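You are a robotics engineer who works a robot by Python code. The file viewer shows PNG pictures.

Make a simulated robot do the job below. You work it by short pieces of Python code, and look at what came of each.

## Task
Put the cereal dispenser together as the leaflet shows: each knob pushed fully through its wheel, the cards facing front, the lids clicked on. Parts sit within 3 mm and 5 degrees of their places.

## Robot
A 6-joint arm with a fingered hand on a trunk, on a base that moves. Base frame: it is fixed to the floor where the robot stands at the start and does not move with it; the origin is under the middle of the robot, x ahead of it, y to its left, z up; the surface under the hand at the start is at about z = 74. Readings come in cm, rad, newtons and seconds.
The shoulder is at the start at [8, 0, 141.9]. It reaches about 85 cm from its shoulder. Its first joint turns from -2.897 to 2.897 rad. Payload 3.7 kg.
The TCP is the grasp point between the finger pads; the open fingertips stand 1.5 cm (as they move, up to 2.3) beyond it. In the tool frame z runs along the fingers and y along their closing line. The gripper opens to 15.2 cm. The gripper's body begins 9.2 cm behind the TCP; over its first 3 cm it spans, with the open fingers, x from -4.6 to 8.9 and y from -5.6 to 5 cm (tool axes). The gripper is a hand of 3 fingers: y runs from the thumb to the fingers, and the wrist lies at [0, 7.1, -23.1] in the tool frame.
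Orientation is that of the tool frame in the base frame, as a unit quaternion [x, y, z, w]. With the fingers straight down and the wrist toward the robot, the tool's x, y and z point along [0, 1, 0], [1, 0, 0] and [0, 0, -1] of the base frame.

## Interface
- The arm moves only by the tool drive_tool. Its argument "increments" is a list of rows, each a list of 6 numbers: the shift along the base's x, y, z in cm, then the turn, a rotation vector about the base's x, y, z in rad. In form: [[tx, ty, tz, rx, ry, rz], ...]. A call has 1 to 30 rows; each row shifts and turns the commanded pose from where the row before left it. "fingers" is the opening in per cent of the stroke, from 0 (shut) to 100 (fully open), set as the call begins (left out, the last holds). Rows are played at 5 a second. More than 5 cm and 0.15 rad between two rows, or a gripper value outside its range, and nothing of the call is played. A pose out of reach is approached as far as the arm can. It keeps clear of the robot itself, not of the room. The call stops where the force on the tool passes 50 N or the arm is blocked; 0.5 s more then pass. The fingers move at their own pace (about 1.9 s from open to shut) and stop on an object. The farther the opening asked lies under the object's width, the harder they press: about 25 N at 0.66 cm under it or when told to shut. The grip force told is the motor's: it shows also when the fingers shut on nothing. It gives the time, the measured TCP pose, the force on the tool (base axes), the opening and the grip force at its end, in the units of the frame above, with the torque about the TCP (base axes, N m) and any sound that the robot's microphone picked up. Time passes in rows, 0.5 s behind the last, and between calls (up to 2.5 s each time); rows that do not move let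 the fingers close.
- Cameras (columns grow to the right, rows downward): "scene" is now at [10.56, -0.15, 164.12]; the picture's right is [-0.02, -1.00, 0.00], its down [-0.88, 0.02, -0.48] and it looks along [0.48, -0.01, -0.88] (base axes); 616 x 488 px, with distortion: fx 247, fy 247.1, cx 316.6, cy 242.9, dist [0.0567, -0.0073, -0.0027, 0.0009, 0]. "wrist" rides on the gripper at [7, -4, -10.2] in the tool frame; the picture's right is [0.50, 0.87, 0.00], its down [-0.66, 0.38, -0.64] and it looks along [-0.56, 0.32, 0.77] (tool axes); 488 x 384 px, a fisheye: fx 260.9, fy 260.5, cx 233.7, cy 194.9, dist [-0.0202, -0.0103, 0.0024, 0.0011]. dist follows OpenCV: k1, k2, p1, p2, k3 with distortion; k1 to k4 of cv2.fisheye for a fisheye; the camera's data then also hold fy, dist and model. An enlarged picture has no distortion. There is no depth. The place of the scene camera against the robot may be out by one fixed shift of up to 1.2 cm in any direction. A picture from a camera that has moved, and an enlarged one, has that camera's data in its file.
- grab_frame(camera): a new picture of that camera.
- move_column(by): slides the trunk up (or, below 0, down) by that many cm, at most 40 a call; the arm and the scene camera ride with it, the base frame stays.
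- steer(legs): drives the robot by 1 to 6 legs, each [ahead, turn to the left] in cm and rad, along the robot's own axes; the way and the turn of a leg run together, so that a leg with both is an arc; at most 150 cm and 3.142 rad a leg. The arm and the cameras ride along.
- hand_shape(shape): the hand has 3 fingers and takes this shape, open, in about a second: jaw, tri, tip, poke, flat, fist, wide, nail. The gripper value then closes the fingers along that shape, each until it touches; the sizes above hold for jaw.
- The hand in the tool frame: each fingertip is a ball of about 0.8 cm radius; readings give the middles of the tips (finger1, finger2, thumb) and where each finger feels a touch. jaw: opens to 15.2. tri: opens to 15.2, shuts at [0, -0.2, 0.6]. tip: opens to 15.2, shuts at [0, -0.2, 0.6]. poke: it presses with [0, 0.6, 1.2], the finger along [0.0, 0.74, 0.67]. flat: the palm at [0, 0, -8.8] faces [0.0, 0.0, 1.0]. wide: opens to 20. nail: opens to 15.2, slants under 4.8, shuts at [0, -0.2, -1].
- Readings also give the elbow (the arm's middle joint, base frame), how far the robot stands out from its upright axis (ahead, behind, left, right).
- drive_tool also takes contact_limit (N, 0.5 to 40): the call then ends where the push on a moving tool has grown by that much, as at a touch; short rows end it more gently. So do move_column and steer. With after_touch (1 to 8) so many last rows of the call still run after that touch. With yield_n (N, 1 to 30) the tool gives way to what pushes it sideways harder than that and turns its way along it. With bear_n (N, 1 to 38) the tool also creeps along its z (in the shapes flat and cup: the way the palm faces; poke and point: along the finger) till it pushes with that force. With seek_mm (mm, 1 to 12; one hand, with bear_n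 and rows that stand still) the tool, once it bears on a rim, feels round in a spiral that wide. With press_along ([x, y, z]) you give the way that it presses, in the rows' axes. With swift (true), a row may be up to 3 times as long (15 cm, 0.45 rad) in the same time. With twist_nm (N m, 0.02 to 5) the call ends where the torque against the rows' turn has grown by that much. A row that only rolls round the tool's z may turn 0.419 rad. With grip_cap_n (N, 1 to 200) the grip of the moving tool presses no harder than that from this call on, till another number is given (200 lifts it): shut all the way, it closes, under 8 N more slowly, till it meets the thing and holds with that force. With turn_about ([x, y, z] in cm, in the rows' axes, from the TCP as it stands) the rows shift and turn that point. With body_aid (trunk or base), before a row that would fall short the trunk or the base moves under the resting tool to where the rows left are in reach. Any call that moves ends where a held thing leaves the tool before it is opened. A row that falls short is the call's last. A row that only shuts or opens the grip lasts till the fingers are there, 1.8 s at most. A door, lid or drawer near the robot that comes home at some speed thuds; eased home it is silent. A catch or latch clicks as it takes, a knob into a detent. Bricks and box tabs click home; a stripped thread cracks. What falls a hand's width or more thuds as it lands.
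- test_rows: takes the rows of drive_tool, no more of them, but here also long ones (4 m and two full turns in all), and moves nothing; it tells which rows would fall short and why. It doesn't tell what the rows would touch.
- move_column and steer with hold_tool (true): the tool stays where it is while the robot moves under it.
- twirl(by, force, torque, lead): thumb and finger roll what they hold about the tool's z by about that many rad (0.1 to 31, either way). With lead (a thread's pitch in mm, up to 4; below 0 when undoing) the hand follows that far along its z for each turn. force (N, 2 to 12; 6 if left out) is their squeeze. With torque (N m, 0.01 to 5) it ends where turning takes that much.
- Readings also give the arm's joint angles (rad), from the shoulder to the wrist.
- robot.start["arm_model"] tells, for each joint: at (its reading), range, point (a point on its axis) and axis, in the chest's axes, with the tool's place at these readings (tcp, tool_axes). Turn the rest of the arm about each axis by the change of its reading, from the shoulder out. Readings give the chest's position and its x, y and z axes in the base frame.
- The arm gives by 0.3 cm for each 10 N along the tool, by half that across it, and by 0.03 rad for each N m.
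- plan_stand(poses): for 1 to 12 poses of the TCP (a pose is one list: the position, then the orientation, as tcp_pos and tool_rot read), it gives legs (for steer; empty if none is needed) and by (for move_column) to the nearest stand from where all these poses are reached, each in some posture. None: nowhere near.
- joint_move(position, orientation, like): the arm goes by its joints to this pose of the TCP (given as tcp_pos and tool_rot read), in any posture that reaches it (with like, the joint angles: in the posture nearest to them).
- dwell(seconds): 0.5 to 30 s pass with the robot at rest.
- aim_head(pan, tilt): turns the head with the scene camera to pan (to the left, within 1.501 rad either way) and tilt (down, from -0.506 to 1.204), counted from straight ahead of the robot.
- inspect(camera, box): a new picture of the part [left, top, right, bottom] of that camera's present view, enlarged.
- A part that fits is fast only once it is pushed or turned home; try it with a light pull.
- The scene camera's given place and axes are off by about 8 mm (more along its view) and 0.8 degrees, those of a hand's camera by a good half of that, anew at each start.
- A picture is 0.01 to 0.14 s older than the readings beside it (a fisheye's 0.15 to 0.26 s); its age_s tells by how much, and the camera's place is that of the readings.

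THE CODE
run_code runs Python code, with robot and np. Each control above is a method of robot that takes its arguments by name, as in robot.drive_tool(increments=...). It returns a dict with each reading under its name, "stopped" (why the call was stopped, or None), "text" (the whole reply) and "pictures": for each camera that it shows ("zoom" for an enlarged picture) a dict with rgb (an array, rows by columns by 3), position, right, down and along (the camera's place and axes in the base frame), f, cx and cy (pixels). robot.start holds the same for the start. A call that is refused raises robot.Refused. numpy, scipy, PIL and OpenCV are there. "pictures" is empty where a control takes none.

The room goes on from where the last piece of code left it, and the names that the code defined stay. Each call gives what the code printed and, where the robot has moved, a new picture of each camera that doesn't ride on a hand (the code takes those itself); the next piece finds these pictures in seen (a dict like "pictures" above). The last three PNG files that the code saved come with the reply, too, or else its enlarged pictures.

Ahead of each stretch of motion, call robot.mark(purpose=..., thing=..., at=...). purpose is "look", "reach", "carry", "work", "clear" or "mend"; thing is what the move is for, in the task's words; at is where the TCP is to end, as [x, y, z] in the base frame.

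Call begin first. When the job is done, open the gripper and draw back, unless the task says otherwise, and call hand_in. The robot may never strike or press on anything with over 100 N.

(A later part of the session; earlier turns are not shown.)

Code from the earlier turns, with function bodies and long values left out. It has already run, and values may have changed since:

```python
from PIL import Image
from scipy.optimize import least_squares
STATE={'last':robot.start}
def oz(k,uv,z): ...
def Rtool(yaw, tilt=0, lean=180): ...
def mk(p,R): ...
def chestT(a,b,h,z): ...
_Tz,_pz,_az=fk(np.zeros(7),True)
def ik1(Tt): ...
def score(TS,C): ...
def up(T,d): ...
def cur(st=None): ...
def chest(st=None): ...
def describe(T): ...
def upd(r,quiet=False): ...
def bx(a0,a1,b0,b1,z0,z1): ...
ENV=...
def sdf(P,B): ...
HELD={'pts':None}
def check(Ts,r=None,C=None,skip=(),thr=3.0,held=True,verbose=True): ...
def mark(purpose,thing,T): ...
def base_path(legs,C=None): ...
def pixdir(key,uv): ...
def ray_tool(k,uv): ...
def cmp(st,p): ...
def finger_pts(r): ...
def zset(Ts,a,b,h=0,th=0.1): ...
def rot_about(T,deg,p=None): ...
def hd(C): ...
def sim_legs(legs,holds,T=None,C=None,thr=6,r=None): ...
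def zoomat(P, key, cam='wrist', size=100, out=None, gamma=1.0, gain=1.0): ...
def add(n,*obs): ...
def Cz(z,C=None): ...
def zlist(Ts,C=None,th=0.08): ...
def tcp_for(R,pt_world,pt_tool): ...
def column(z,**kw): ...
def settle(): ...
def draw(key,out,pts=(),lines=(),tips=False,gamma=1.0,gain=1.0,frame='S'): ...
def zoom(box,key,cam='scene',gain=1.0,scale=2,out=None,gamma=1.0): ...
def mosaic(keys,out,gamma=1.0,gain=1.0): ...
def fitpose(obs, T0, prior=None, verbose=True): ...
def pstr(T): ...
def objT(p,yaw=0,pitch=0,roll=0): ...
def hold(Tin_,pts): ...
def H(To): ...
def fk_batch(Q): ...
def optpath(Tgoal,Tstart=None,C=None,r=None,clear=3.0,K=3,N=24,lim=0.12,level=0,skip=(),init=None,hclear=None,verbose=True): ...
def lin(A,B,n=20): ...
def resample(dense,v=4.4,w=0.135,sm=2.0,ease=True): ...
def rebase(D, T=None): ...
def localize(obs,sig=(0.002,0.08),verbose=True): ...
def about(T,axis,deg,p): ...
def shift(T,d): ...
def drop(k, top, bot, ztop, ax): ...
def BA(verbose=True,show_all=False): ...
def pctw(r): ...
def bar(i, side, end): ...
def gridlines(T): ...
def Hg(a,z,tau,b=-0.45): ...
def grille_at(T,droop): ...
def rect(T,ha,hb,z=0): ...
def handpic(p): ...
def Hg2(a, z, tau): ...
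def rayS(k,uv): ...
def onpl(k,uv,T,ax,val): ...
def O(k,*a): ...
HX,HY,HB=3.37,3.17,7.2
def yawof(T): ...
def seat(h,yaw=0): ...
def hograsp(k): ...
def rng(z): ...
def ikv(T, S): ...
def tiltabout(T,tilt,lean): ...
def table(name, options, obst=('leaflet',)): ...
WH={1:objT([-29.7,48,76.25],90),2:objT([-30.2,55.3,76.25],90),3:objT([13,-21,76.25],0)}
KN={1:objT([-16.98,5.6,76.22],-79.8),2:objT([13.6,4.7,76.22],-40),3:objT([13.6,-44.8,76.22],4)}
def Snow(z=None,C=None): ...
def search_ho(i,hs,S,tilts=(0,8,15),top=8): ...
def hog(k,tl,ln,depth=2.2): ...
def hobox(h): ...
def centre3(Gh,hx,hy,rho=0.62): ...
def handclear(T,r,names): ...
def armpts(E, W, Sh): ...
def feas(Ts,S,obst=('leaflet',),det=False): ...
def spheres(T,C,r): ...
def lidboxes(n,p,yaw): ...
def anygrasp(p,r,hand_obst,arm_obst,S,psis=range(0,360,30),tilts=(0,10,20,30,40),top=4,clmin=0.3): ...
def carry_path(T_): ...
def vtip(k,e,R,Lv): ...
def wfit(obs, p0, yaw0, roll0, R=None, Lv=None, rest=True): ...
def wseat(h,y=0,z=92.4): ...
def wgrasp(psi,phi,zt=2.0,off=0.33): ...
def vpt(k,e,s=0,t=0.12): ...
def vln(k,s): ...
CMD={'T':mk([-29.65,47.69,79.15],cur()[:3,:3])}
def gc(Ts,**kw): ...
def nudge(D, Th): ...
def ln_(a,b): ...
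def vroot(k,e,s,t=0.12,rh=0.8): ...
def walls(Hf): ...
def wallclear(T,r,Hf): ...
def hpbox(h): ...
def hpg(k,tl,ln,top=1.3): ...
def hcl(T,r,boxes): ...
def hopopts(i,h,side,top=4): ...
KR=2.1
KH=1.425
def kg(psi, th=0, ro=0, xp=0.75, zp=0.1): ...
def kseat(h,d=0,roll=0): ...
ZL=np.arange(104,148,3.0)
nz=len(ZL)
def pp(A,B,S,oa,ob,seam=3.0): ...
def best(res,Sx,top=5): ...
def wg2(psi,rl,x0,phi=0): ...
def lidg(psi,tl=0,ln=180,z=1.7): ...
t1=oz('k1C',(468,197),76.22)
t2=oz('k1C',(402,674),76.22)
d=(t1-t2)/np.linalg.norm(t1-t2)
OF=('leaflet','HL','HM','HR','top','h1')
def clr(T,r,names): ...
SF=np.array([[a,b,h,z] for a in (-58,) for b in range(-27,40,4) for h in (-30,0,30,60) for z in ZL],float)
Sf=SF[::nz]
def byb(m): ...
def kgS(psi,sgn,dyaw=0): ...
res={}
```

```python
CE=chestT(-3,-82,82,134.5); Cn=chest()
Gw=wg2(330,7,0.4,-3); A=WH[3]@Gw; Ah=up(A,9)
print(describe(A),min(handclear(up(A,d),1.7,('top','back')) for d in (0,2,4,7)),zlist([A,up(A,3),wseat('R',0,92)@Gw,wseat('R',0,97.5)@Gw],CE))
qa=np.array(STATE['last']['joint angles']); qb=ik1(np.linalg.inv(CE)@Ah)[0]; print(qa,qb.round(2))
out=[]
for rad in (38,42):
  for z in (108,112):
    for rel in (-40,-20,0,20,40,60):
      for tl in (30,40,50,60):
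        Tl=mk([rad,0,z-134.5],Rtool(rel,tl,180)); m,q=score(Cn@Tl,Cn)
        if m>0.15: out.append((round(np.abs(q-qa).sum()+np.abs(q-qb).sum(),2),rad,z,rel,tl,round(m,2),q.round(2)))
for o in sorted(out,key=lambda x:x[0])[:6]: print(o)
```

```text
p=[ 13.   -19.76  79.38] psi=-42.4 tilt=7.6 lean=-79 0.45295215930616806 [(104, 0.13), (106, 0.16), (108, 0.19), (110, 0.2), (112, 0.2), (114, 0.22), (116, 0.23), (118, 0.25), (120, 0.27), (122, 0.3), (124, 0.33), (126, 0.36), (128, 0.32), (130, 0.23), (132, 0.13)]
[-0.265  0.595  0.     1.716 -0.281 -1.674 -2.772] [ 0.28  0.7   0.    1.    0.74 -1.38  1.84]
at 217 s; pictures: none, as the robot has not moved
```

```python
import inspect as _i
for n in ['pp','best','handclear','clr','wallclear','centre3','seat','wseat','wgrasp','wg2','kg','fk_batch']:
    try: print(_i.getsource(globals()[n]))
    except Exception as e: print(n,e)
for k,v in ENV.items(): print(k,np.round(v[0],2),np.round(v[1],2),round(yawof(v[2]),1))
print(KN,KR,KH)
```

```text
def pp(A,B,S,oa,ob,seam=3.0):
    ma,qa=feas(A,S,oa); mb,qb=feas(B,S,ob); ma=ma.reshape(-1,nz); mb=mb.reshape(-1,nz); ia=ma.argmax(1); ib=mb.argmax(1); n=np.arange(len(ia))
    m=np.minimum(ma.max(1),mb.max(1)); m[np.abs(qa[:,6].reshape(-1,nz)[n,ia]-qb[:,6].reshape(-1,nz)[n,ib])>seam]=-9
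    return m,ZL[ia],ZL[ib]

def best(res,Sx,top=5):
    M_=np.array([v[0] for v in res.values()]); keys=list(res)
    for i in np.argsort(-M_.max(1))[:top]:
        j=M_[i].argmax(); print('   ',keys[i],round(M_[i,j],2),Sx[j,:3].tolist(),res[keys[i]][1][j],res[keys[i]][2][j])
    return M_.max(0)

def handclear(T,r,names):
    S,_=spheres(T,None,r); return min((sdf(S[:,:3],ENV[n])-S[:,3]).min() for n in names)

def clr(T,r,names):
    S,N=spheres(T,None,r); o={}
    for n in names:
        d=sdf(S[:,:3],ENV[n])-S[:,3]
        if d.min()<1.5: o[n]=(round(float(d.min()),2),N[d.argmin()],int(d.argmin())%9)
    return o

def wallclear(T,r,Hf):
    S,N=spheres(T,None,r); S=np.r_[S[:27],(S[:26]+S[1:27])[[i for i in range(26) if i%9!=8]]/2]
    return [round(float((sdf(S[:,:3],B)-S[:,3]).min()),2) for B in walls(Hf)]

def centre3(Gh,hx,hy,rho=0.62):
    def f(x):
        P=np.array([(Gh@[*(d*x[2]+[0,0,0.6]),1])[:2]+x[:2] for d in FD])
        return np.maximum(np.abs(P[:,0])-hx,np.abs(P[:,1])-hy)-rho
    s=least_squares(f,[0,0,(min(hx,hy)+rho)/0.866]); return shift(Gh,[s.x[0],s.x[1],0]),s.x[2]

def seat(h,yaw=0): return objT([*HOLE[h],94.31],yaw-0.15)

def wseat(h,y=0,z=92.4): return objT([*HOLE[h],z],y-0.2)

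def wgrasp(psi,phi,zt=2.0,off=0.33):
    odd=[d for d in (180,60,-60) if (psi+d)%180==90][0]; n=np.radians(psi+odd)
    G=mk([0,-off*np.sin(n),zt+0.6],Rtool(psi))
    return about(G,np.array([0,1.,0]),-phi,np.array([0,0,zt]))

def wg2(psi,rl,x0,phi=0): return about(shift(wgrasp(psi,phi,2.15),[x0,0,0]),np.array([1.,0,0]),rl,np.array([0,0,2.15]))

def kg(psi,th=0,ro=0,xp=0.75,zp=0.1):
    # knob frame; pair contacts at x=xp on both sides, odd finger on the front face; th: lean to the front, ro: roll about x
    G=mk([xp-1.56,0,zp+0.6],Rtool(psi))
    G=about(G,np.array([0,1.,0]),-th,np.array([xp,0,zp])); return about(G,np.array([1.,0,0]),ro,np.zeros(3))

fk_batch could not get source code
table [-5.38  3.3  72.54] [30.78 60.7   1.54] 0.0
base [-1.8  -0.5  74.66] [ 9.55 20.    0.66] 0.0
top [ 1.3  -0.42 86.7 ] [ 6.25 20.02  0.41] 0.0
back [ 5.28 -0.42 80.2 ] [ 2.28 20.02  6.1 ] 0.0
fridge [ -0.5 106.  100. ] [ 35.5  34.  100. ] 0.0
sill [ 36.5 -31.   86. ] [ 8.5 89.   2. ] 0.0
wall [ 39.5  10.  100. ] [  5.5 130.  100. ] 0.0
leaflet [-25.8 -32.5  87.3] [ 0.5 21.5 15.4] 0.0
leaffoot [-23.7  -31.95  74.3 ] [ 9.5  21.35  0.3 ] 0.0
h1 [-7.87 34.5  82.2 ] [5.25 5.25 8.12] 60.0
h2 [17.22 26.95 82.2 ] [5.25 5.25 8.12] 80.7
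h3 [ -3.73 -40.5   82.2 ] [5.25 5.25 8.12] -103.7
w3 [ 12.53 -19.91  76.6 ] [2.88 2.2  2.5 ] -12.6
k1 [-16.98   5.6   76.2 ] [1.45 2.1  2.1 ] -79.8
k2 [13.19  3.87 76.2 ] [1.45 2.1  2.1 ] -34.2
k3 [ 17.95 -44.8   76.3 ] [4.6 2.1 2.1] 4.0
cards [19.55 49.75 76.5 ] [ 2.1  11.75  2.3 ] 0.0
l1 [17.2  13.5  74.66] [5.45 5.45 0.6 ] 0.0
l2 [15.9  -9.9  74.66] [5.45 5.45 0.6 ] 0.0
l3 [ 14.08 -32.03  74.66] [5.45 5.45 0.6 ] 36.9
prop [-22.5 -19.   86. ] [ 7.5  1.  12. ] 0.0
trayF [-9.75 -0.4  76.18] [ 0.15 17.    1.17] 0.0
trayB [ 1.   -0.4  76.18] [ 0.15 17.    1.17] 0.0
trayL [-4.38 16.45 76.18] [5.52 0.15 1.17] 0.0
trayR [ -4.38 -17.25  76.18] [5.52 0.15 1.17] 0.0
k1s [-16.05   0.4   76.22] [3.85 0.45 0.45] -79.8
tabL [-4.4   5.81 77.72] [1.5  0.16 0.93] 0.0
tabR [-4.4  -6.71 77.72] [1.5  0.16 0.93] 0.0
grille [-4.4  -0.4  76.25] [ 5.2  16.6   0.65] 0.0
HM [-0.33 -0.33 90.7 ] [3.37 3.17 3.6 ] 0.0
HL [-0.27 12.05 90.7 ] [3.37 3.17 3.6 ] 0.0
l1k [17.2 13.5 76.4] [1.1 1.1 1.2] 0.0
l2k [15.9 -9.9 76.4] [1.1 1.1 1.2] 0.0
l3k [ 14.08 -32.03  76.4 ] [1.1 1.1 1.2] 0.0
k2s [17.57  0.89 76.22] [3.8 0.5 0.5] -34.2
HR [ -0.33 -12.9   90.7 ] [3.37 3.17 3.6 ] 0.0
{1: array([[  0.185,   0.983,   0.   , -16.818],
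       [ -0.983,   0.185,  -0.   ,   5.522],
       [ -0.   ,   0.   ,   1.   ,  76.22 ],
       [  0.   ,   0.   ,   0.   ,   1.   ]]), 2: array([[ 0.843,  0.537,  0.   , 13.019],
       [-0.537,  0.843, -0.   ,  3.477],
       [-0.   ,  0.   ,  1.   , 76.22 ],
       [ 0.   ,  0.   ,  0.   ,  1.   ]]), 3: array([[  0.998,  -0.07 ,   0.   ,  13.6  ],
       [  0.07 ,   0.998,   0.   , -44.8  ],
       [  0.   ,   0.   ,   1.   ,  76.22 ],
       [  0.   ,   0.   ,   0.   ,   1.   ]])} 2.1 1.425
at 217 s; pictures: none, as the robot has not moved
```

```python
p=robot.grab_frame(camera='scene')['pictures']['scene']
Image.fromarray(p['rgb']).resize((1232,976),Image.BICUBIC).save('a.png')
print(STATE['last']['text'])
```

```text
t: 216.6
tcp_pos: [61.85, -6.75, 99.98]
tool_rot: [-0.368, 0.93, 0.012, 0.01]
wrist_force: [0.2, -0.3, 0.1]
mean force: [-0.03, -0.29, 0.31]
moment: [-0.01, -0.02, 0.0]
width: 0.89
grasp_force: 0.1
shape: wide
fingertips: [[1.15, 0.72, 0.59], [-1.08, 0.55, 0.61], [0.03, -1.28, 0.64]]
joint angles: [-0.265, 0.595, 0.0, 1.716, -0.281, -1.674, -2.772]
elbow: [36.71, 5.07, 108.07]
joints allow a turn about the tool's z of: [0.873, -0.175]
trunk travel left (down, up): [-70.5, 13.5]
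robot x, y, heading: [8.89, 16.62, -0.604]
stands out: [63.0, 26.8, 30.4, 30.4]
chest position: [8.92, 16.72, 134.49]
chest axes: [[0.825, -0.5652, 0.0], [0.5652, 0.825, -0.0001], [0.0001, 0.0, 1.0]]
head pan, tilt: [-0.024, 1.073]
stops so far: 1
at 217 s; pictures: a.png
```

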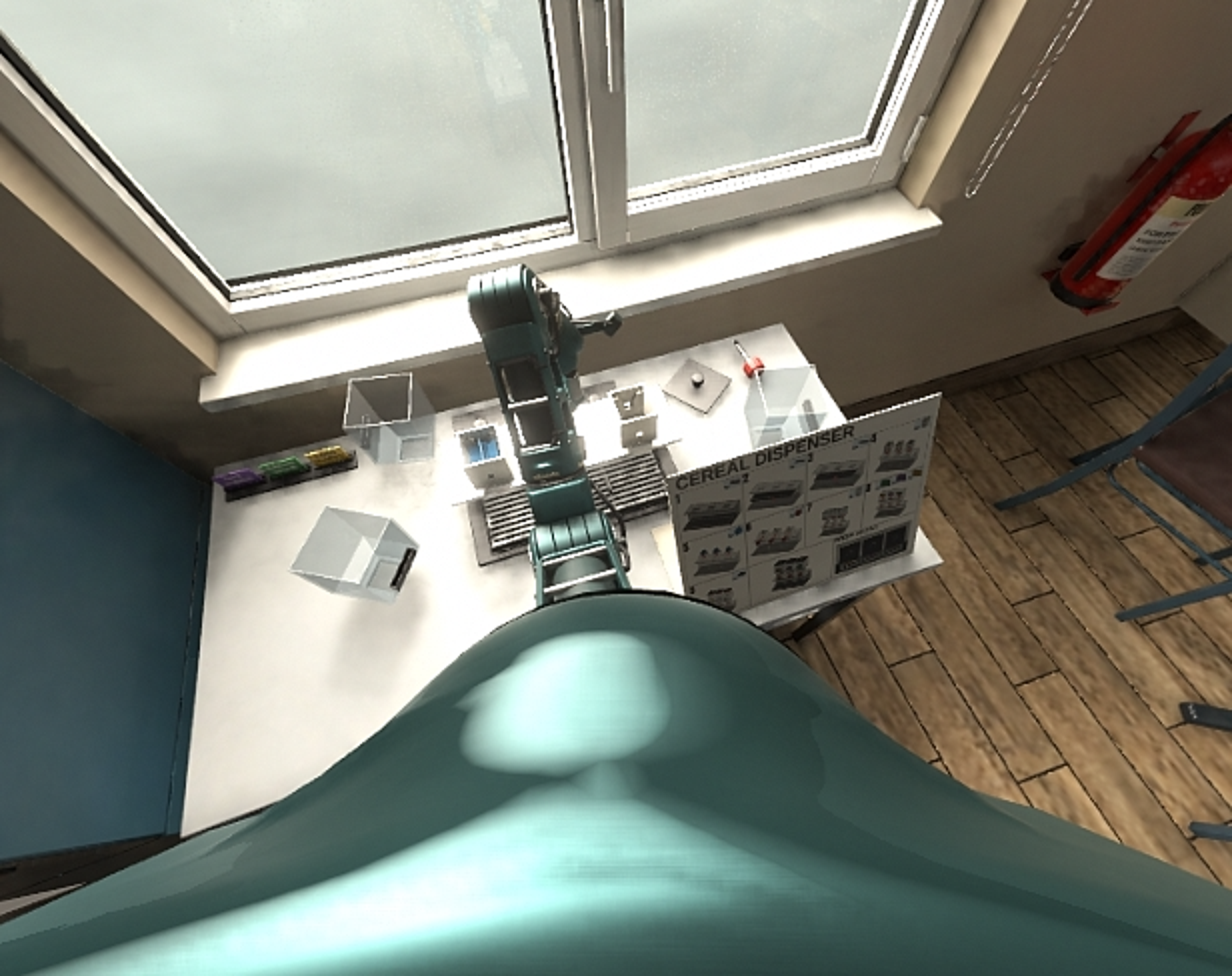

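```python
print(WH[3], _pz[1])
Gw3=wg2(330,7,0.4,-3)
Tw3=WH[3]@Gw3
print(describe(Tw3), clr(Tw3,1.7,ENV.keys()))
Tw3s=wseat('R',0,92.4)@Gw3; print(describe(Tw3s))
OE_=['leaflet','h3','prop','sill','wall','HR','top']
for a_ in (-6,-3,0):
  for b_ in (-82,-84):
    for h_ in (60,75,90):
        S_=np.array([[a_,b_,h_,z] for z in range(104,149,2)],float)
        o=[]
        for Tl_ in ([Tw3],[up(Tw3,10)],[up(Tw3,21)],[up(Tw3s,5),up(Tw3s,-1)],[KN[3]@kg(0,10,15)],[kseat('R',9)@kg(0,10,15),kseat('R',0)@kg(0,10,15)]):
            m_,q_=feas(Tl_,S_,OE_); ok=S_[m_>0.08,3]
            o.append(f"{m_.max():.2f}@{S_[m_.argmax(),3]:.0f}[{ok.min() if len(ok) else 0:.0f}-{ok.max() if len(ok) else 0:.0f}]")
        print(a_,b_,h_,o)
```

```text
[[  0.976   0.218   0.     12.525]
 [ -0.218   0.976  -0.    -19.912]
 [ -0.      0.      1.     76.6  ]
 [  0.      0.      0.      1.   ]] [ 7.999 -0.019  0.01 ]
p=[ 13.   -19.76  79.38] psi=-42.4 tilt=7.6 lean=-79 {'top': (1.21, 'fing2', 6), 'back': (0.45, 'fing2', 5), 'w3': (-1.32, 'fing1', 0)}
p=[  0.1  -12.65  95.18] psi=-30.0 tilt=7.6 lean=-67
-6 -82 60 ['0.48@122[104-130]', '0.52@130[106-140]', '0.52@142[116-148]', '0.34@122[104-134]', '0.55@146[132-148]', '0.32@122[108-132]']
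-6 -82 75 ['0.43@122[104-130]', '0.49@130[108-140]', '0.52@142[118-148]', '0.34@126[104-136]', '0.52@146[134-148]', '0.36@126[112-134]']
-6 -82 90 ['0.41@122[104-128]', '0.48@130[106-138]', '0.46@140[118-148]', '0.32@126[104-134]', '0.47@144[134-148]', '0.37@128[114-136]']
-6 -84 60 ['0.43@118[104-126]', '0.49@126[104-136]', '0.47@138[104-148]', '0.17@120[112-126]', '0.54@144[132-148]', '0.19@114[104-124]']
-6 -84 75 ['0.38@118[104-126]', '0.46@126[104-136]', '0.47@138[110-148]', '0.21@120[110-128]', '0.52@144[132-148]', '0.27@118[104-128]']
-6 -84 90 ['0.37@118[104-126]', '0.43@126[104-136]', '0.44@136[104-146]', '0.20@120[110-128]', '0.50@144[132-148]', '0.29@122[106-130]']
-3 -82 60 ['0.51@124[104-132]', '0.57@132[106-142]', '0.55@144[118-148]', '0.37@124[104-136]', '0.62@146[130-148]', '0.28@120[104-130]']
-3 -82 75 ['0.52@124[104-132]', '0.54@132[108-142]', '0.56@144[118-148]', '0.37@126[104-136]', '0.59@146[132-148]', '0.34@124[110-134]']
-3 -82 90 ['0.46@124[104-132]', '0.53@132[108-142]', '0.51@142[120-148]', '0.35@126[104-136]', '0.56@146[132-148]', '0.36@126[112-134]']
-3 -84 60 ['0.49@120[104-128]', '0.53@128[104-138]', '0.52@140[108-148]', '0.21@120[110-128]', '0.57@144[130-148]', '0.12@114[108-120]']
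-3 -84 75 ['0.47@120[104-130]', '0.51@128[104-140]', '0.52@140[112-148]', '0.27@120[108-130]', '0.54@144[132-148]', '0.24@116[104-126]']
-3 -84 90 ['0.44@120[104-128]', '0.50@128[104-138]', '0.48@138[112-148]', '0.26@120[108-130]', '0.52@144[132-148]', '0.28@120[104-130]']
0 -82 60 ['0.60@124[104-134]', '0.60@134[106-144]', '0.61@144[118-148]', '0.39@124[104-136]', '0.63@146[130-148]', '0.24@116[104-126]']
0 -82 75 ['0.56@124[104-134]', '0.60@134[108-144]', '0.58@144[120-148]', '0.39@128[104-138]', '0.62@146[130-148]', '0.31@122[108-132]']
0 -82 90 ['0.52@124[104-134]', '0.57@134[108-144]', '0.56@144[120-148]', '0.39@128[104-138]', '0.59@146[132-148]', '0.34@124[110-134]']
0 -84 60 ['0.57@120[104-130]', '0.57@130[104-140]', '0.56@140[110-148]', '0.24@120[110-130]', '0.62@146[128-148]', '0.05@114[0-0]']
0 -84 75 ['0.52@122[104-130]', '0.56@130[104-140]', '0.56@142[114-148]', '0.30@120[106-132]', '0.61@146[130-148]', '0.18@114[104-124]']
0 -84 90 ['0.48@122[104-130]', '0.55@130[104-140]', '0.52@140[114-148]', '0.31@120[106-132]', '0.57@146[130-148]', '0.25@116[104-126]']
at 217 s; pictures: none, as the robot has not moved
```

```python
ENV['cord']=bx(28,32,-102,-93,98,200); ENV['wall2']=bx(31,45,-250,-88,0,200); ENV['chair']=bx(-60,-10,-175,-130,0,95)
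C0_=chest()
Qg=np.array([[-0.85,q2,q4,0,q6,-0.5] for q2 in np.arange(0.3,1.8,0.1) for q4 in np.arange(1.2,2.5,0.1) for q6 in (-1.1,-1.4,-1.7,-1.85)])
R_,t_,pts_=fk_batch(Qg)
cand=[]
for qq,Rr,tt_ in zip(Qg,R_,t_):
    Tq=C0_@mk(tt_,Rr); rad_=np.hypot(*tt_[:2])
    if Tq[2,3]>107 and Tq[2,3]<116 and rad_<56 and score(Tq,C0_)[0]>0.12: cand.append((rad_,qq,Tq))
for c_ in sorted(cand,key=lambda x:x[0])[:12]: print(round(c_[0],1),c_[1].round(2),describe(c_[2]))
def legs_to(x):
    return [[0,x[0]],[x[1],0],[x[2],x[3]],[x[4],x[5]]]
def ff(x):
    P_=base_path(legs_to(x),C0_); Pe=P_[-1]; XY=np.array([c[:2,3] for c in P_])
    dleg=np.linalg.norm(XY-[-33.5,-52.6],axis=1)
    return np.r_[(Pe[:2,3]-[-3,-82])*10,(hd(Pe)-80)*2,np.maximum(35-dleg,0)*5,np.maximum(XY[:,1]+81.9,0)*(XY[:,0]>-30)*5,0.02*x[1],0.02*x[2],0.02*x[4],x[0],x[3]*.5,x[5]*.5]
s_=least_squares(ff,[-1.45,55,70,1.7,25,1.3]); print(s_.x.round(2),s_.cost)
LEGS=[[float(a),float(b)] for a,b in legs_to(s_.x)]
for c_ in base_path(LEGS,C0_)[9::2]: print(c_[:2,3].round(1),round(hd(c_)),end=' | ')
```

```text
[-1.46 52.03 70.31  1.42 42.75  1.73] 3.5837890649230544
[-57.9   6.1] -101 | [-59.8  -4.1] -101 | [-61.8 -14.3] -101 | [-63.7 -24.5] -101 | [-65.7 -34.8] -101 | [-67.7 -45. ] -101 | [-68.3 -59. ] -85 | [-65.  -72.6] -68 | [-58.  -84.8] -52 | [-47.9 -94.5] -36 | [ -35.5 -101. ] -19 | [ -27.1 -102.4] 0 | [ -18.7 -100.8] 20 | [-11.4 -96.5] 40 | [ -5.9 -90. ] 60 | [ -3. -82.] 80 |
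at 217 s; pictures: none, as the robot has not moved
```

```python
Qg=np.array([[-0.85,q2,q4,0,q6,-0.5] for q2 in np.arange(-0.4,1.3,0.1) for q4 in np.arange(1.2,2.5,0.1) for q6 in (-1.1,-1.4,-1.7,-1.85)])
R_,t_,pts_=fk_batch(Qg)
for zt_ in (134.5,146):
    C1_=Cz(zt_,C0_); cand=[]
    for qq,Rr,tt_ in zip(Qg,R_,t_):
        Tq=C1_@mk(tt_,Rr); rad_=np.hypot(*tt_[:2])
        if Tq[2,3]>107 and Tq[2,3]<120: cand.append((rad_,qq,Tq,score(Tq,C1_)[0]))
    print(zt_)
    for c_ in sorted([c for c in cand if c[3]>0.1],key=lambda x:x[0])[:8]: print(round(c_[0],1),c_[1].round(2),describe(c_[2]),round(c_[3],2))
```

```text
134.5
48.7 [-0.85 -0.2   2.4   0.   -1.1  -0.5 ] p=[-15.45  30.07 110.24] psi=75.0 tilt=98.9 lean=-131 0.17
49.8 [-0.85 -0.1   2.4   0.   -1.4  -0.5 ] p=[-14.55  30.61 107.71] psi=71.3 tilt=88.0 lean=-131 0.17
50.7 [-0.85  0.1   2.4   0.   -1.85 -0.5 ] p=[-13.76  31.09 107.11] psi=67.4 tilt=74.4 lean=-130 0.16
50.9 [-0.85 -0.1   2.4   0.   -1.1  -0.5 ] p=[-13.56  31.21 114.69] psi=77.3 tilt=104.4 lean=-130 0.17
52.1 [-0.85 -0.1   2.3   0.   -1.1  -0.5 ] p=[-12.52  31.84 110.07] psi=75.0 tilt=98.9 lean=-131 0.27
52.2 [-0.85 -0.    2.4   0.   -1.4  -0.5 ] p=[-12.45  31.88 112.28] psi=73.1 tilt=93.5 lean=-131 0.17
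52.3 [-0.85  0.1   2.4   0.   -1.7  -0.5 ] p=[-12.34  31.95 110.24] psi=69.6 tilt=82.6 lean=-131 0.17
52.7 [-0.85 -0.    2.4   0.   -1.1  -0.5 ] p=[-12.06  32.12 119.35] psi=79.8 tilt=109.8 lean=-130 0.17
146
39.9 [-0.85 -0.4   2.4   0.   -1.4  -0.5 ] p=[-23.02  25.47 107.27] psi=66.7 tilt=71.7 lean=-130 0.12
42.8 [-0.85 -0.4   2.3   0.   -1.1  -0.5 ] p=[-20.48  27.01 108.82] psi=69.6 tilt=82.6 lean=-131 0.12
43.0 [-0.85 -0.4   2.4   0.   -1.1  -0.5 ] p=[-20.31  27.12 113.6 ] psi=71.3 tilt=88.0 lean=-131 0.12
43.1 [-0.85 -0.2   2.4   0.   -1.7  -0.5 ] p=[-20.27  27.14 108.92] psi=65.4 tilt=66.3 lean=-129 0.17
43.5 [-0.85 -0.3   2.4   0.   -1.4  -0.5 ] p=[-19.86  27.39 110.91] psi=68.1 tilt=77.2 lean=-130 0.17
44.3 [-0.85 -0.1   2.4   0.   -1.85 -0.5 ] p=[-19.19  27.79 110.14] psi=64.8 tilt=63.6 lean=-129 0.16
46.1 [-0.85 -0.3   2.4   0.   -1.1  -0.5 ] p=[-17.7   28.7  117.52] psi=73.1 tilt=93.5 lean=-131 0.17
46.1 [-0.85 -0.3   2.2   0.   -1.1  -0.5 ] p=[-17.64  28.74 107.98] psi=69.6 tilt=82.6 lean=-131 0.23
at 217 s; pictures: none, as the robot has not moved
```

```python
HELD['pts']=None
def ff(x):
    P_=base_path(legs_to(x),C0_); Pe=P_[-1]; XY=np.array([c[:2,3] for c in P_])
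    dleg=np.linalg.norm(XY-[-33.5,-52.6],axis=1)
    return np.r_[(Pe[:2,3]-[-3,-82])*10,(hd(Pe)-78)*2,np.maximum(35.5-dleg,0)*5,np.maximum(XY[:,1]+81.9,0)*(XY[:,0]>-30)*5,np.maximum(-96-XY[:,1],0)*.5,0.02*x[1],0.02*x[2],0.02*x[4],x[0],x[3]*.5,x[5]*.5]
s_=least_squares(ff,[-1.45,55,70,1.7,25,1.3]); print(s_.x.round(2),s_.cost)
LEGS=[[float(a),float(b)] for a,b in legs_to(s_.x)]
for c_ in base_path(LEGS,C0_)[9::2]: print(c_[:2,3].round(1),round(hd(c_)),end=' | ')
print()
for qq in ([-0.8,0.75,1.75,0,-1.8,-0.5],[-0.8,0.7,1.8,0,-1.75,-0.5],[-0.8,0.8,1.6,0,-1.7,-0.5],[-0.8,0.6,1.85,0,-1.7,-0.5]):
    R_,t_,_=fk_batch(np.array([qq],float)); Tq=C0_@mk(t_[0],R_[0]); print(qq,describe(Tq),round(np.hypot(*t_[0][:2]),1))
    Te,Ce=sim_legs(LEGS,[0]*4,T=Tq,C=C0_,thr=12,r=1.7)
```

```text
[-1.48 48.2  86.32  1.89 22.43  1.25] 3.8023560867035373
[-57.9   6.1] -102 | [-59.9  -3.3] -102 | [-62.  -12.7] -102 | [-64.  -22.1] -102 | [-66.1 -31.6] -102 | [-68.1 -41. ] -102 | [-68.6 -58.2] -81 | [-62.6 -74.3] -59 | [-51.1 -87.1] -37 | [-35.7 -94.7] -16 | [-18.6 -96.1] 6 | [-14.2 -95. ] 21 | [-10.3 -93. ] 35 | [ -6.9 -90. ] 49 | [ -4.5 -86.2] 64 | [ -3. -82.] 78 | 
[-0.8, 0.75, 1.75, 0, -1.8, -0.5] p=[  4.75  38.51 119.14] psi=65.3 tilt=77.2 lean=-133 70.5
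n=40 min margin 0.21 at 31 q=[-0.8   0.75  0.    1.75 -0.   -1.8  -0.5 ] maxjump 0.00 end q=[-0.8   0.75  0.    1.75 -0.   -1.8  -0.5 ] clear: {'leaflet': (5.58, 'elbow', 39), 'prop': (8.98, 'elbow', 6), 'wall': (4.47, 'fing1', 28)}
end p=[-41.21 -22.76 119.14] psi=160.7 tilt=77.2 lean=-38 [ -3.001 -81.999 134.492] 77.99452236213006
[-0.8, 0.7, 1.8, 0, -1.75, -0.5] p=[  4.22  38.23 118.92] psi=66.0 tilt=79.9 lean=-133 69.9
n=40 min margin 0.26 at 31 q=[-0.8   0.7   0.    1.8  -0.   -1.75 -0.5 ] maxjump 0.00 end q=[-0.8   0.7   0.    1.8  -0.   -1.75 -0.5 ] clear: {'leaflet': (4.57, 'elbow', 39), 'prop': (8.26, 'elbow', 6), 'wall': (5.1, 'fing1', 28)}
end p=[-40.87 -23.26 118.93] psi=161.5 tilt=79.9 lean=-38 [ -3.001 -81.999 134.492] 77.99452236213006
[-0.8, 0.8, 1.6, 0, -1.7, -0.5] p=[  7.29  39.89 118.52] psi=65.3 tilt=77.2 lean=-133 73.4
n=40 min margin 0.31 at 29 q=[-0.8  0.8  0.   1.6 -0.  -1.7 -0.5] maxjump 0.00 end q=[-0.8  0.8  0.   1.6 -0.  -1.7 -0.5] clear: {'leaflet': (6.73, 'elbow', 39), 'prop': (9.92, 'elbow', 6), 'wall': (2.29, 'fing1', 28), 'wall2': (10.8, 'fing1', 25)}
end p=[-42.81 -20.36 118.53] psi=160.7 tilt=77.2 lean=-38 [ -3.001 -81.999 134.492] 77.99452236213006
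[-0.8, 0.6, 1.85, 0, -1.7, -0.5] p=[  2.83  37.47 115.63] psi=66.0 tilt=79.9 lean=-133 68.3
n=40 min margin 0.31 at 31 q=[-0.8   0.6   0.    1.85 -0.   -1.7  -0.5 ] maxjump 0.00 end q=[-0.8   0.6   0.    1.85 -0.   -1.7  -0.5 ] clear: {'leaflet': (3.25, 'elbow', 39), 'prop': (7.09, 'forearm', 6), 'wall': (6.12, 'fing1', 29)}
end p=[-39.99 -24.58 115.64] psi=161.5 tilt=79.9 lean=-38 [ -3.001 -81.999 134.492] 77.99452236213006
at 217 s; pictures: none, as the robot has not moved
```

```python
R_,t_,_=fk_batch(np.array([[-0.85,0.82,1.55,-0.1,-1.8,-0.9]],float)); Ttr=C0_@mk(t_[0],R_[0]); print(describe(Ttr),round(np.hypot(*t_[0][:2]),1))
Te,Ce=sim_legs(LEGS,[0]*4,T=Ttr,C=C0_,thr=12,r=1.7)
D_=optpath(Ttr,Tstart=CMD['T'],r=1.7,clear=4); Ts_=resample(D_); check(Ts_,r=1.7,thr=6)
for T_ in Ts_[::2]: print(describe(T_))
D2_=optpath(up(Tw3,10),Tstart=Te,C=Ce,r=1.7,clear=5); Ts2_=resample(D2_); check(Ts2_,C=Ce,r=1.7,thr=6)
for T_ in Ts2_[::2]: print(describe(T_))
```

```text
p=[  3.13  41.95 114.14] psi=91.0 tilt=62.5 lean=-121 70.7
n=40 min margin 0.21 at 23 q=[-0.85  0.82  0.    1.55 -0.1  -1.8  -0.9 ] maxjump 0.00 end q=[-0.85  0.82  0.    1.55 -0.1  -1.8  -0.9 ] clear: {'leaflet': (7.1, 'elbow', 39), 'prop': (10.47, 'elbow', 6), 'wall': (6.46, 'fing1', 28)}
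end p=[-44.48 -24.7  114.15] psi=-173.5 tilt=62.5 lean=-25 [ -3.001 -81.999 134.492] 77.99452236213006
n=13 min margin 0.12 at 7 q=[-0.618  0.752  0.     1.638 -0.139 -1.887 -1.578] maxjump 0.17 end q=[-0.85  0.82  0.    1.55 -0.1  -1.8  -0.9 ] clear: {'HM': (4.76, 'fing0', 0)}
p=[ -0.15   1.52 100.54] psi=147.4 tilt=4.8 lean=-94
p=[  0.83   8.95 102.58] psi=138.7 tilt=16.1 lean=-100
p=[  1.75  16.42 104.77] psi=129.5 tilt=27.2 lean=-104
p=[  2.49  23.88 107.19] psi=119.7 tilt=38.0 lean=-108
p=[  2.95  31.26 109.84] psi=109.1 tilt=48.2 lean=-113
p=[  3.14  38.43 112.67] psi=97.3 tilt=57.9 lean=-118
p=[  3.13  41.95 114.14] psi=91.0 tilt=62.5 lean=-121
n=30 min margin 0.12 at 11 q=[-0.389  0.679  0.     1.638  0.474 -1.887  0.371] maxjump 0.11 end q=[ 0.197  0.692  0.     1.052  0.736 -1.402  1.876] clear: {'leaflet': (4.94, 'fing2', 12), 'HR': (4.91, 'fing2', 27), 'top': (3.61, 'fing2', 29), 'back': (4.12, 'fing2', 29)}
p=[-43.26 -23.89 113.82] psi=-178.7 tilt=63.8 lean=-27
p=[-39.24 -21.44 112.96] psi=163.6 tilt=67.1 lean=-34
p=[-35.26 -19.35 112.31] psi=145.4 tilt=69.1 lean=-41
p=[-31.2  -17.55 111.7 ] psi=126.9 tilt=69.3 lean=-48
p=[-26.98 -16.03 110.98] psi=108.6 tilt=68.0 lean=-56
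p=[-22.51 -14.82 110.09] psi=90.6 tilt=65.1 lean=-63
p=[-17.72 -13.96 108.99] psi=73.4 tilt=61.0 lean=-69
p=[-12.53 -13.51 107.66] psi=56.8 tilt=56.1 lean=-76
p=[ -7.04 -13.54 106.1 ] psi=40.8 tilt=50.7 lean=-82
p=[ -1.64 -14.06 104.31] psi=25.4 tilt=44.8 lean=-87
p=[  3.33 -14.99 102.25] psi=10.5 tilt=38.5 lean=-92
p=[  7.57 -16.16  99.85] psi=-3.7 tilt=31.7 lean=-95
p=[ 10.82 -17.41  97.03] psi=-17.4 tilt=24.4 lean=-96
p=[ 12.79 -18.6   93.62] psi=-30.4 tilt=16.4 lean=-93
p=[ 13.1  -19.58  90.08] psi=-40.7 tilt=9.0 lean=-83
at 217 s; pictures: none, as the robot has not moved
```

```python
mark('reach','third wheel',Tw3)
res=gc(Ts_,r=1.7)
if not res['stopped']:
    res=upd(robot.steer(legs=LEGS))
```

```text
t=219.6 p=[  3.33  41.92 114.15] psi=90.7 tilt=62.5 lean=-121 F=[-0.5 -0.1 -0.4] M=[0.   0.02 0.  ] w=1.8 g=0.1 stop=None
   q [-0.852, 0.824, 0.0, 1.543, -0.106, -1.796, -0.895] base [-57.9   6.2 134.5] -17.5 tips [[1.46, 0.93, 0.64], [-1.49, 0.9, 0.58], [-0.05, -1.71, 0.59]] ["joints allow a turn about the tool's z of: [4.014, -1.92]", 'stops so far: 1']
   meas-cmd [ 0.2  -0.03  0.01] [-0.1  -0.14 -0.47]
t=237.6 p=[-30.01 -17.73 114.21] psi=173.3 tilt=62.8 lean=-39 F=[-0.3 -0.4 -0.4] M=[ 0.04 -0.02  0.03] w=1.8 g=0.1 stop=stopped in leg 4: the robot was blocked (the scanner: something stands in the base's way); the commanded pose is now the measured one
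   q [-0.852, 0.824, 0.0, 1.545, -0.105, -1.796, -0.892] base [ -2.4 -83.2 134.2] 65.2 tips [[1.46, 0.93, 0.64], [-1.49, 0.9, 0.58], [-0.05, -1.71, 0.59]] ['stops so far: 2', "stopped in leg 4: the robot was blocked (the scanner: something stands in the base's way); the commanded pose is now the measured one"]
at 238 s; pictures: scene
```

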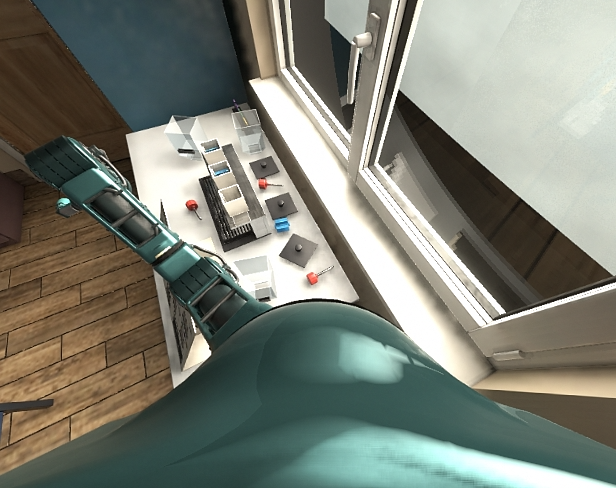

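```python
CMD['T']=cur()
zoom([170,110,350,310],'E0',out='a.png')
def cube(B):
    c,h,R=B; V=[c+R@(h*np.array([x,y,z])) for x in(-1,1) for y in(-1,1) for z in(-1,1)]
    return [(V[i],V[j]) for i in range(8) for j in range(i+1,8) if bin(i^j).count('1')==1]
ls=[]
for h_ in 'LMR': ls+=rect(seat(h_),HX,HY)
ls+=rect(objT([1.3,-0.42,87.11]),6.25,20.02)
for n_ in ('l1','l2','l3'): ls+=rect(mk(ENV[n_][0],ENV[n_][2]),5.45,5.45,0.6)
draw('E0','b.png',pts=[WH[3][:3,3],KN[1][:3,3],KN[2][:3,3],KN[3][:3,3]],lines=ls)
for Tl_ in ([Tw3],[up(Tw3,10)],[up(Tw3,21)],[up(Tw3s,5),up(Tw3s,-1)],[KN[3]@kg(0,10,15)],[kseat('R',9)@kg(0,10,15),kseat('R',0)@kg(0,10,15)]):
    S_=Snow(np.arange(104,149,2.)); m_,q_=feas(Tl_,S_,OE_); print([(int(z),round(m,2)) for z,m in zip(S_[:,3],m_) if m>0.05])
```

```text
[(104, np.float64(0.22)), (106, np.float64(0.25)), (108, np.float64(0.29)), (110, np.float64(0.33)), (112, np.float64(0.34)), (114, np.float64(0.35)), (116, np.float64(0.38)), (118, np.float64(0.42)), (120, np.float64(0.47)), (122, np.float64(0.52)), (124, np.float64(0.44)), (126, np.float64(0.36)), (128, np.float64(0.27)), (130, np.float64(0.17)), (132, np.float64(0.07))]
[(104, np.float64(0.09)), (106, np.float64(0.11)), (108, np.float64(0.14)), (110, np.float64(0.16)), (112, np.float64(0.19)), (114, np.float64(0.22)), (116, np.float64(0.25)), (118, np.float64(0.29)), (120, np.float64(0.33)), (122, np.float64(0.37)), (124, np.float64(0.41)), (126, np.float64(0.45)), (128, np.float64(0.5)), (130, np.float64(0.55)), (132, np.float64(0.52)), (134, np.float64(0.44)), (136, np.float64(0.36)), (138, np.float64(0.27)), (140, np.float64(0.17)), (142, np.float64(0.07))]
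[(110, np.float64(0.05)), (112, np.float64(0.07)), (114, np.float64(0.08)), (116, np.float64(0.1)), (118, np.float64(0.13)), (120, np.float64(0.15)), (122, np.float64(0.18)), (124, np.float64(0.21)), (126, np.float64(0.24)), (128, np.float64(0.27)), (130, np.float64(0.31)), (132, np.float64(0.35)), (134, np.float64(0.39)), (136, np.float64(0.43)), (138, np.float64(0.47)), (140, np.float64(0.52)), (142, np.float64(0.55)), (144, np.float64(0.48)), (146, np.float64(0.4)), (148, np.float64(0.31))]
[(104, np.float64(0.05)), (106, np.float64(0.11)), (108, np.float64(0.16)), (110, np.float64(0.21)), (112, np.float64(0.25)), (114, np.float64(0.28)), (116, np.float64(0.3)), (118, np.float64(0.32)), (120, np.float64(0.33)), (122, np.float64(0.31)), (124, np.float64(0.29)), (126, np.float64(0.26)), (128, np.float64(0.22)), (130, np.float64(0.18)), (132, np.float64(0.13)), (134, np.float64(0.07))]
[(130, np.float64(0.1)), (132, np.float64(0.16)), (134, np.float64(0.22)), (136, np.float64(0.29)), (138, np.float64(0.35)), (140, np.float64(0.42)), (142, np.float64(0.48)), (144, np.float64(0.56)), (146, np.float64(0.6)), (148, np.float64(0.43))]
[(104, np.float64(0.13)), (106, np.float64(0.14)), (108, np.float64(0.16)), (110, np.float64(0.18)), (112, np.float64(0.21)), (114, np.float64(0.24)), (116, np.float64(0.23)), (118, np.float64(0.22)), (120, np.float64(0.21)), (122, np.float64(0.18)), (124, np.float64(0.15)), (126, np.float64(0.11)), (128, np.float64(0.07))]
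at 238 s; pictures: a.png, b.png
```

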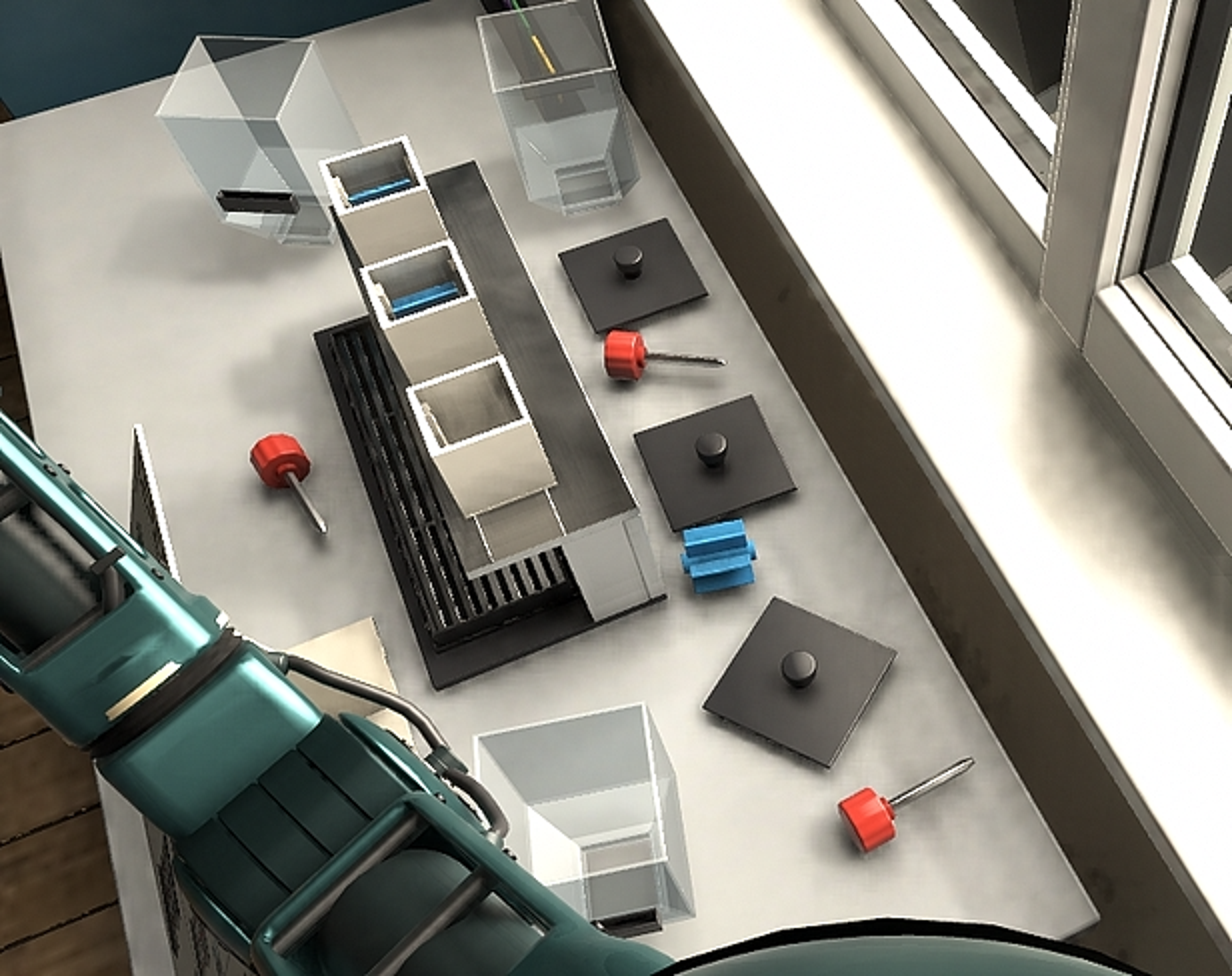

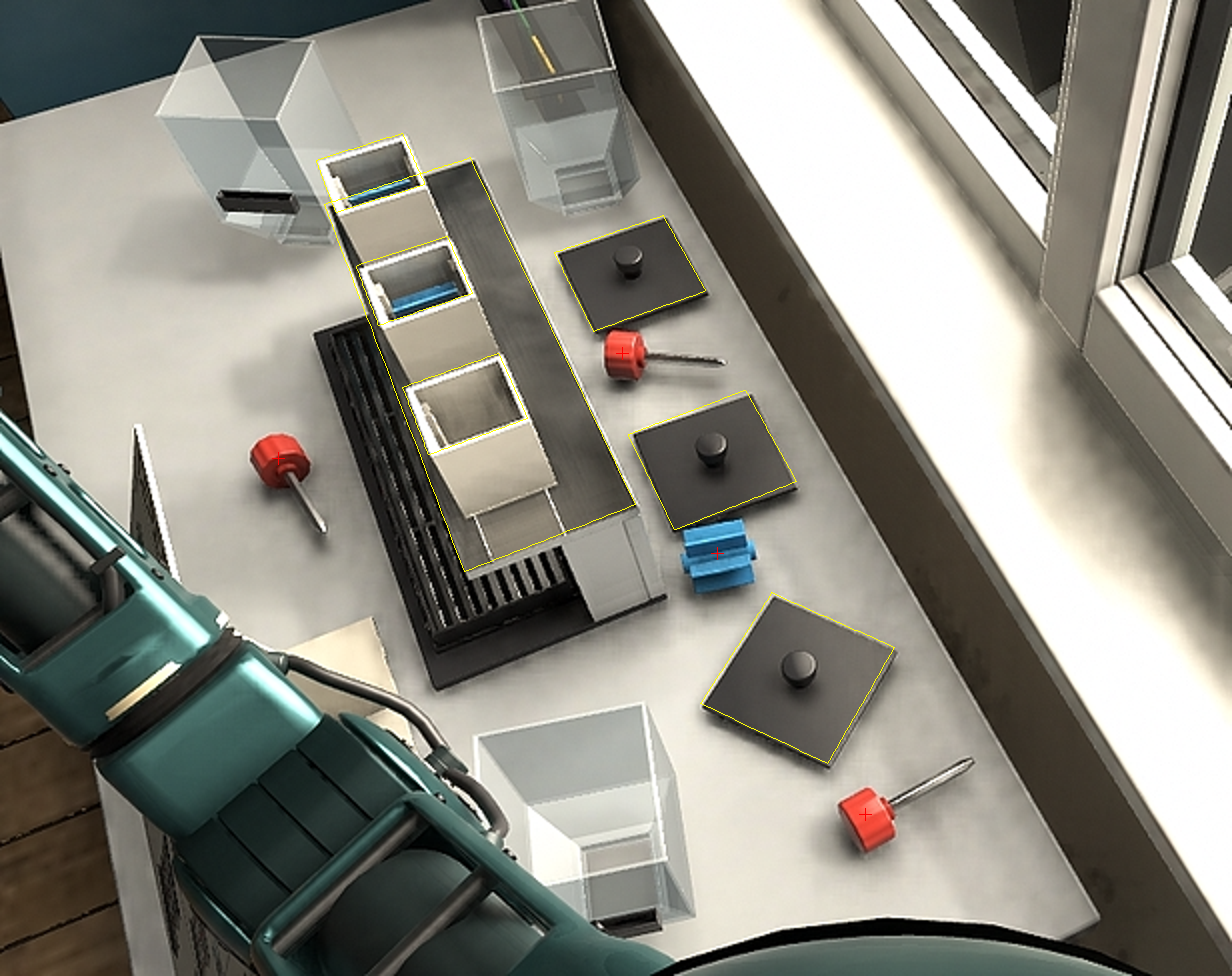

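```python
zoomat(WH[3][:3,3],'Ew3',cam='scene',size=50,out='a.png')
zoomat([17.5,-44.5,76],'Ek3',cam='scene',size=50,out='b.png')
zoomat([19,48,78],'Ecards',cam='scene',size=50,out='c.png')
draw('Ew3','a.png',lines=[tuple((WH[3]@[*v,1])[:3] for v in vln(k,0)) for k in range(6)])
```

```text
at 238 s; pictures: b.png, c.png, a.png
```

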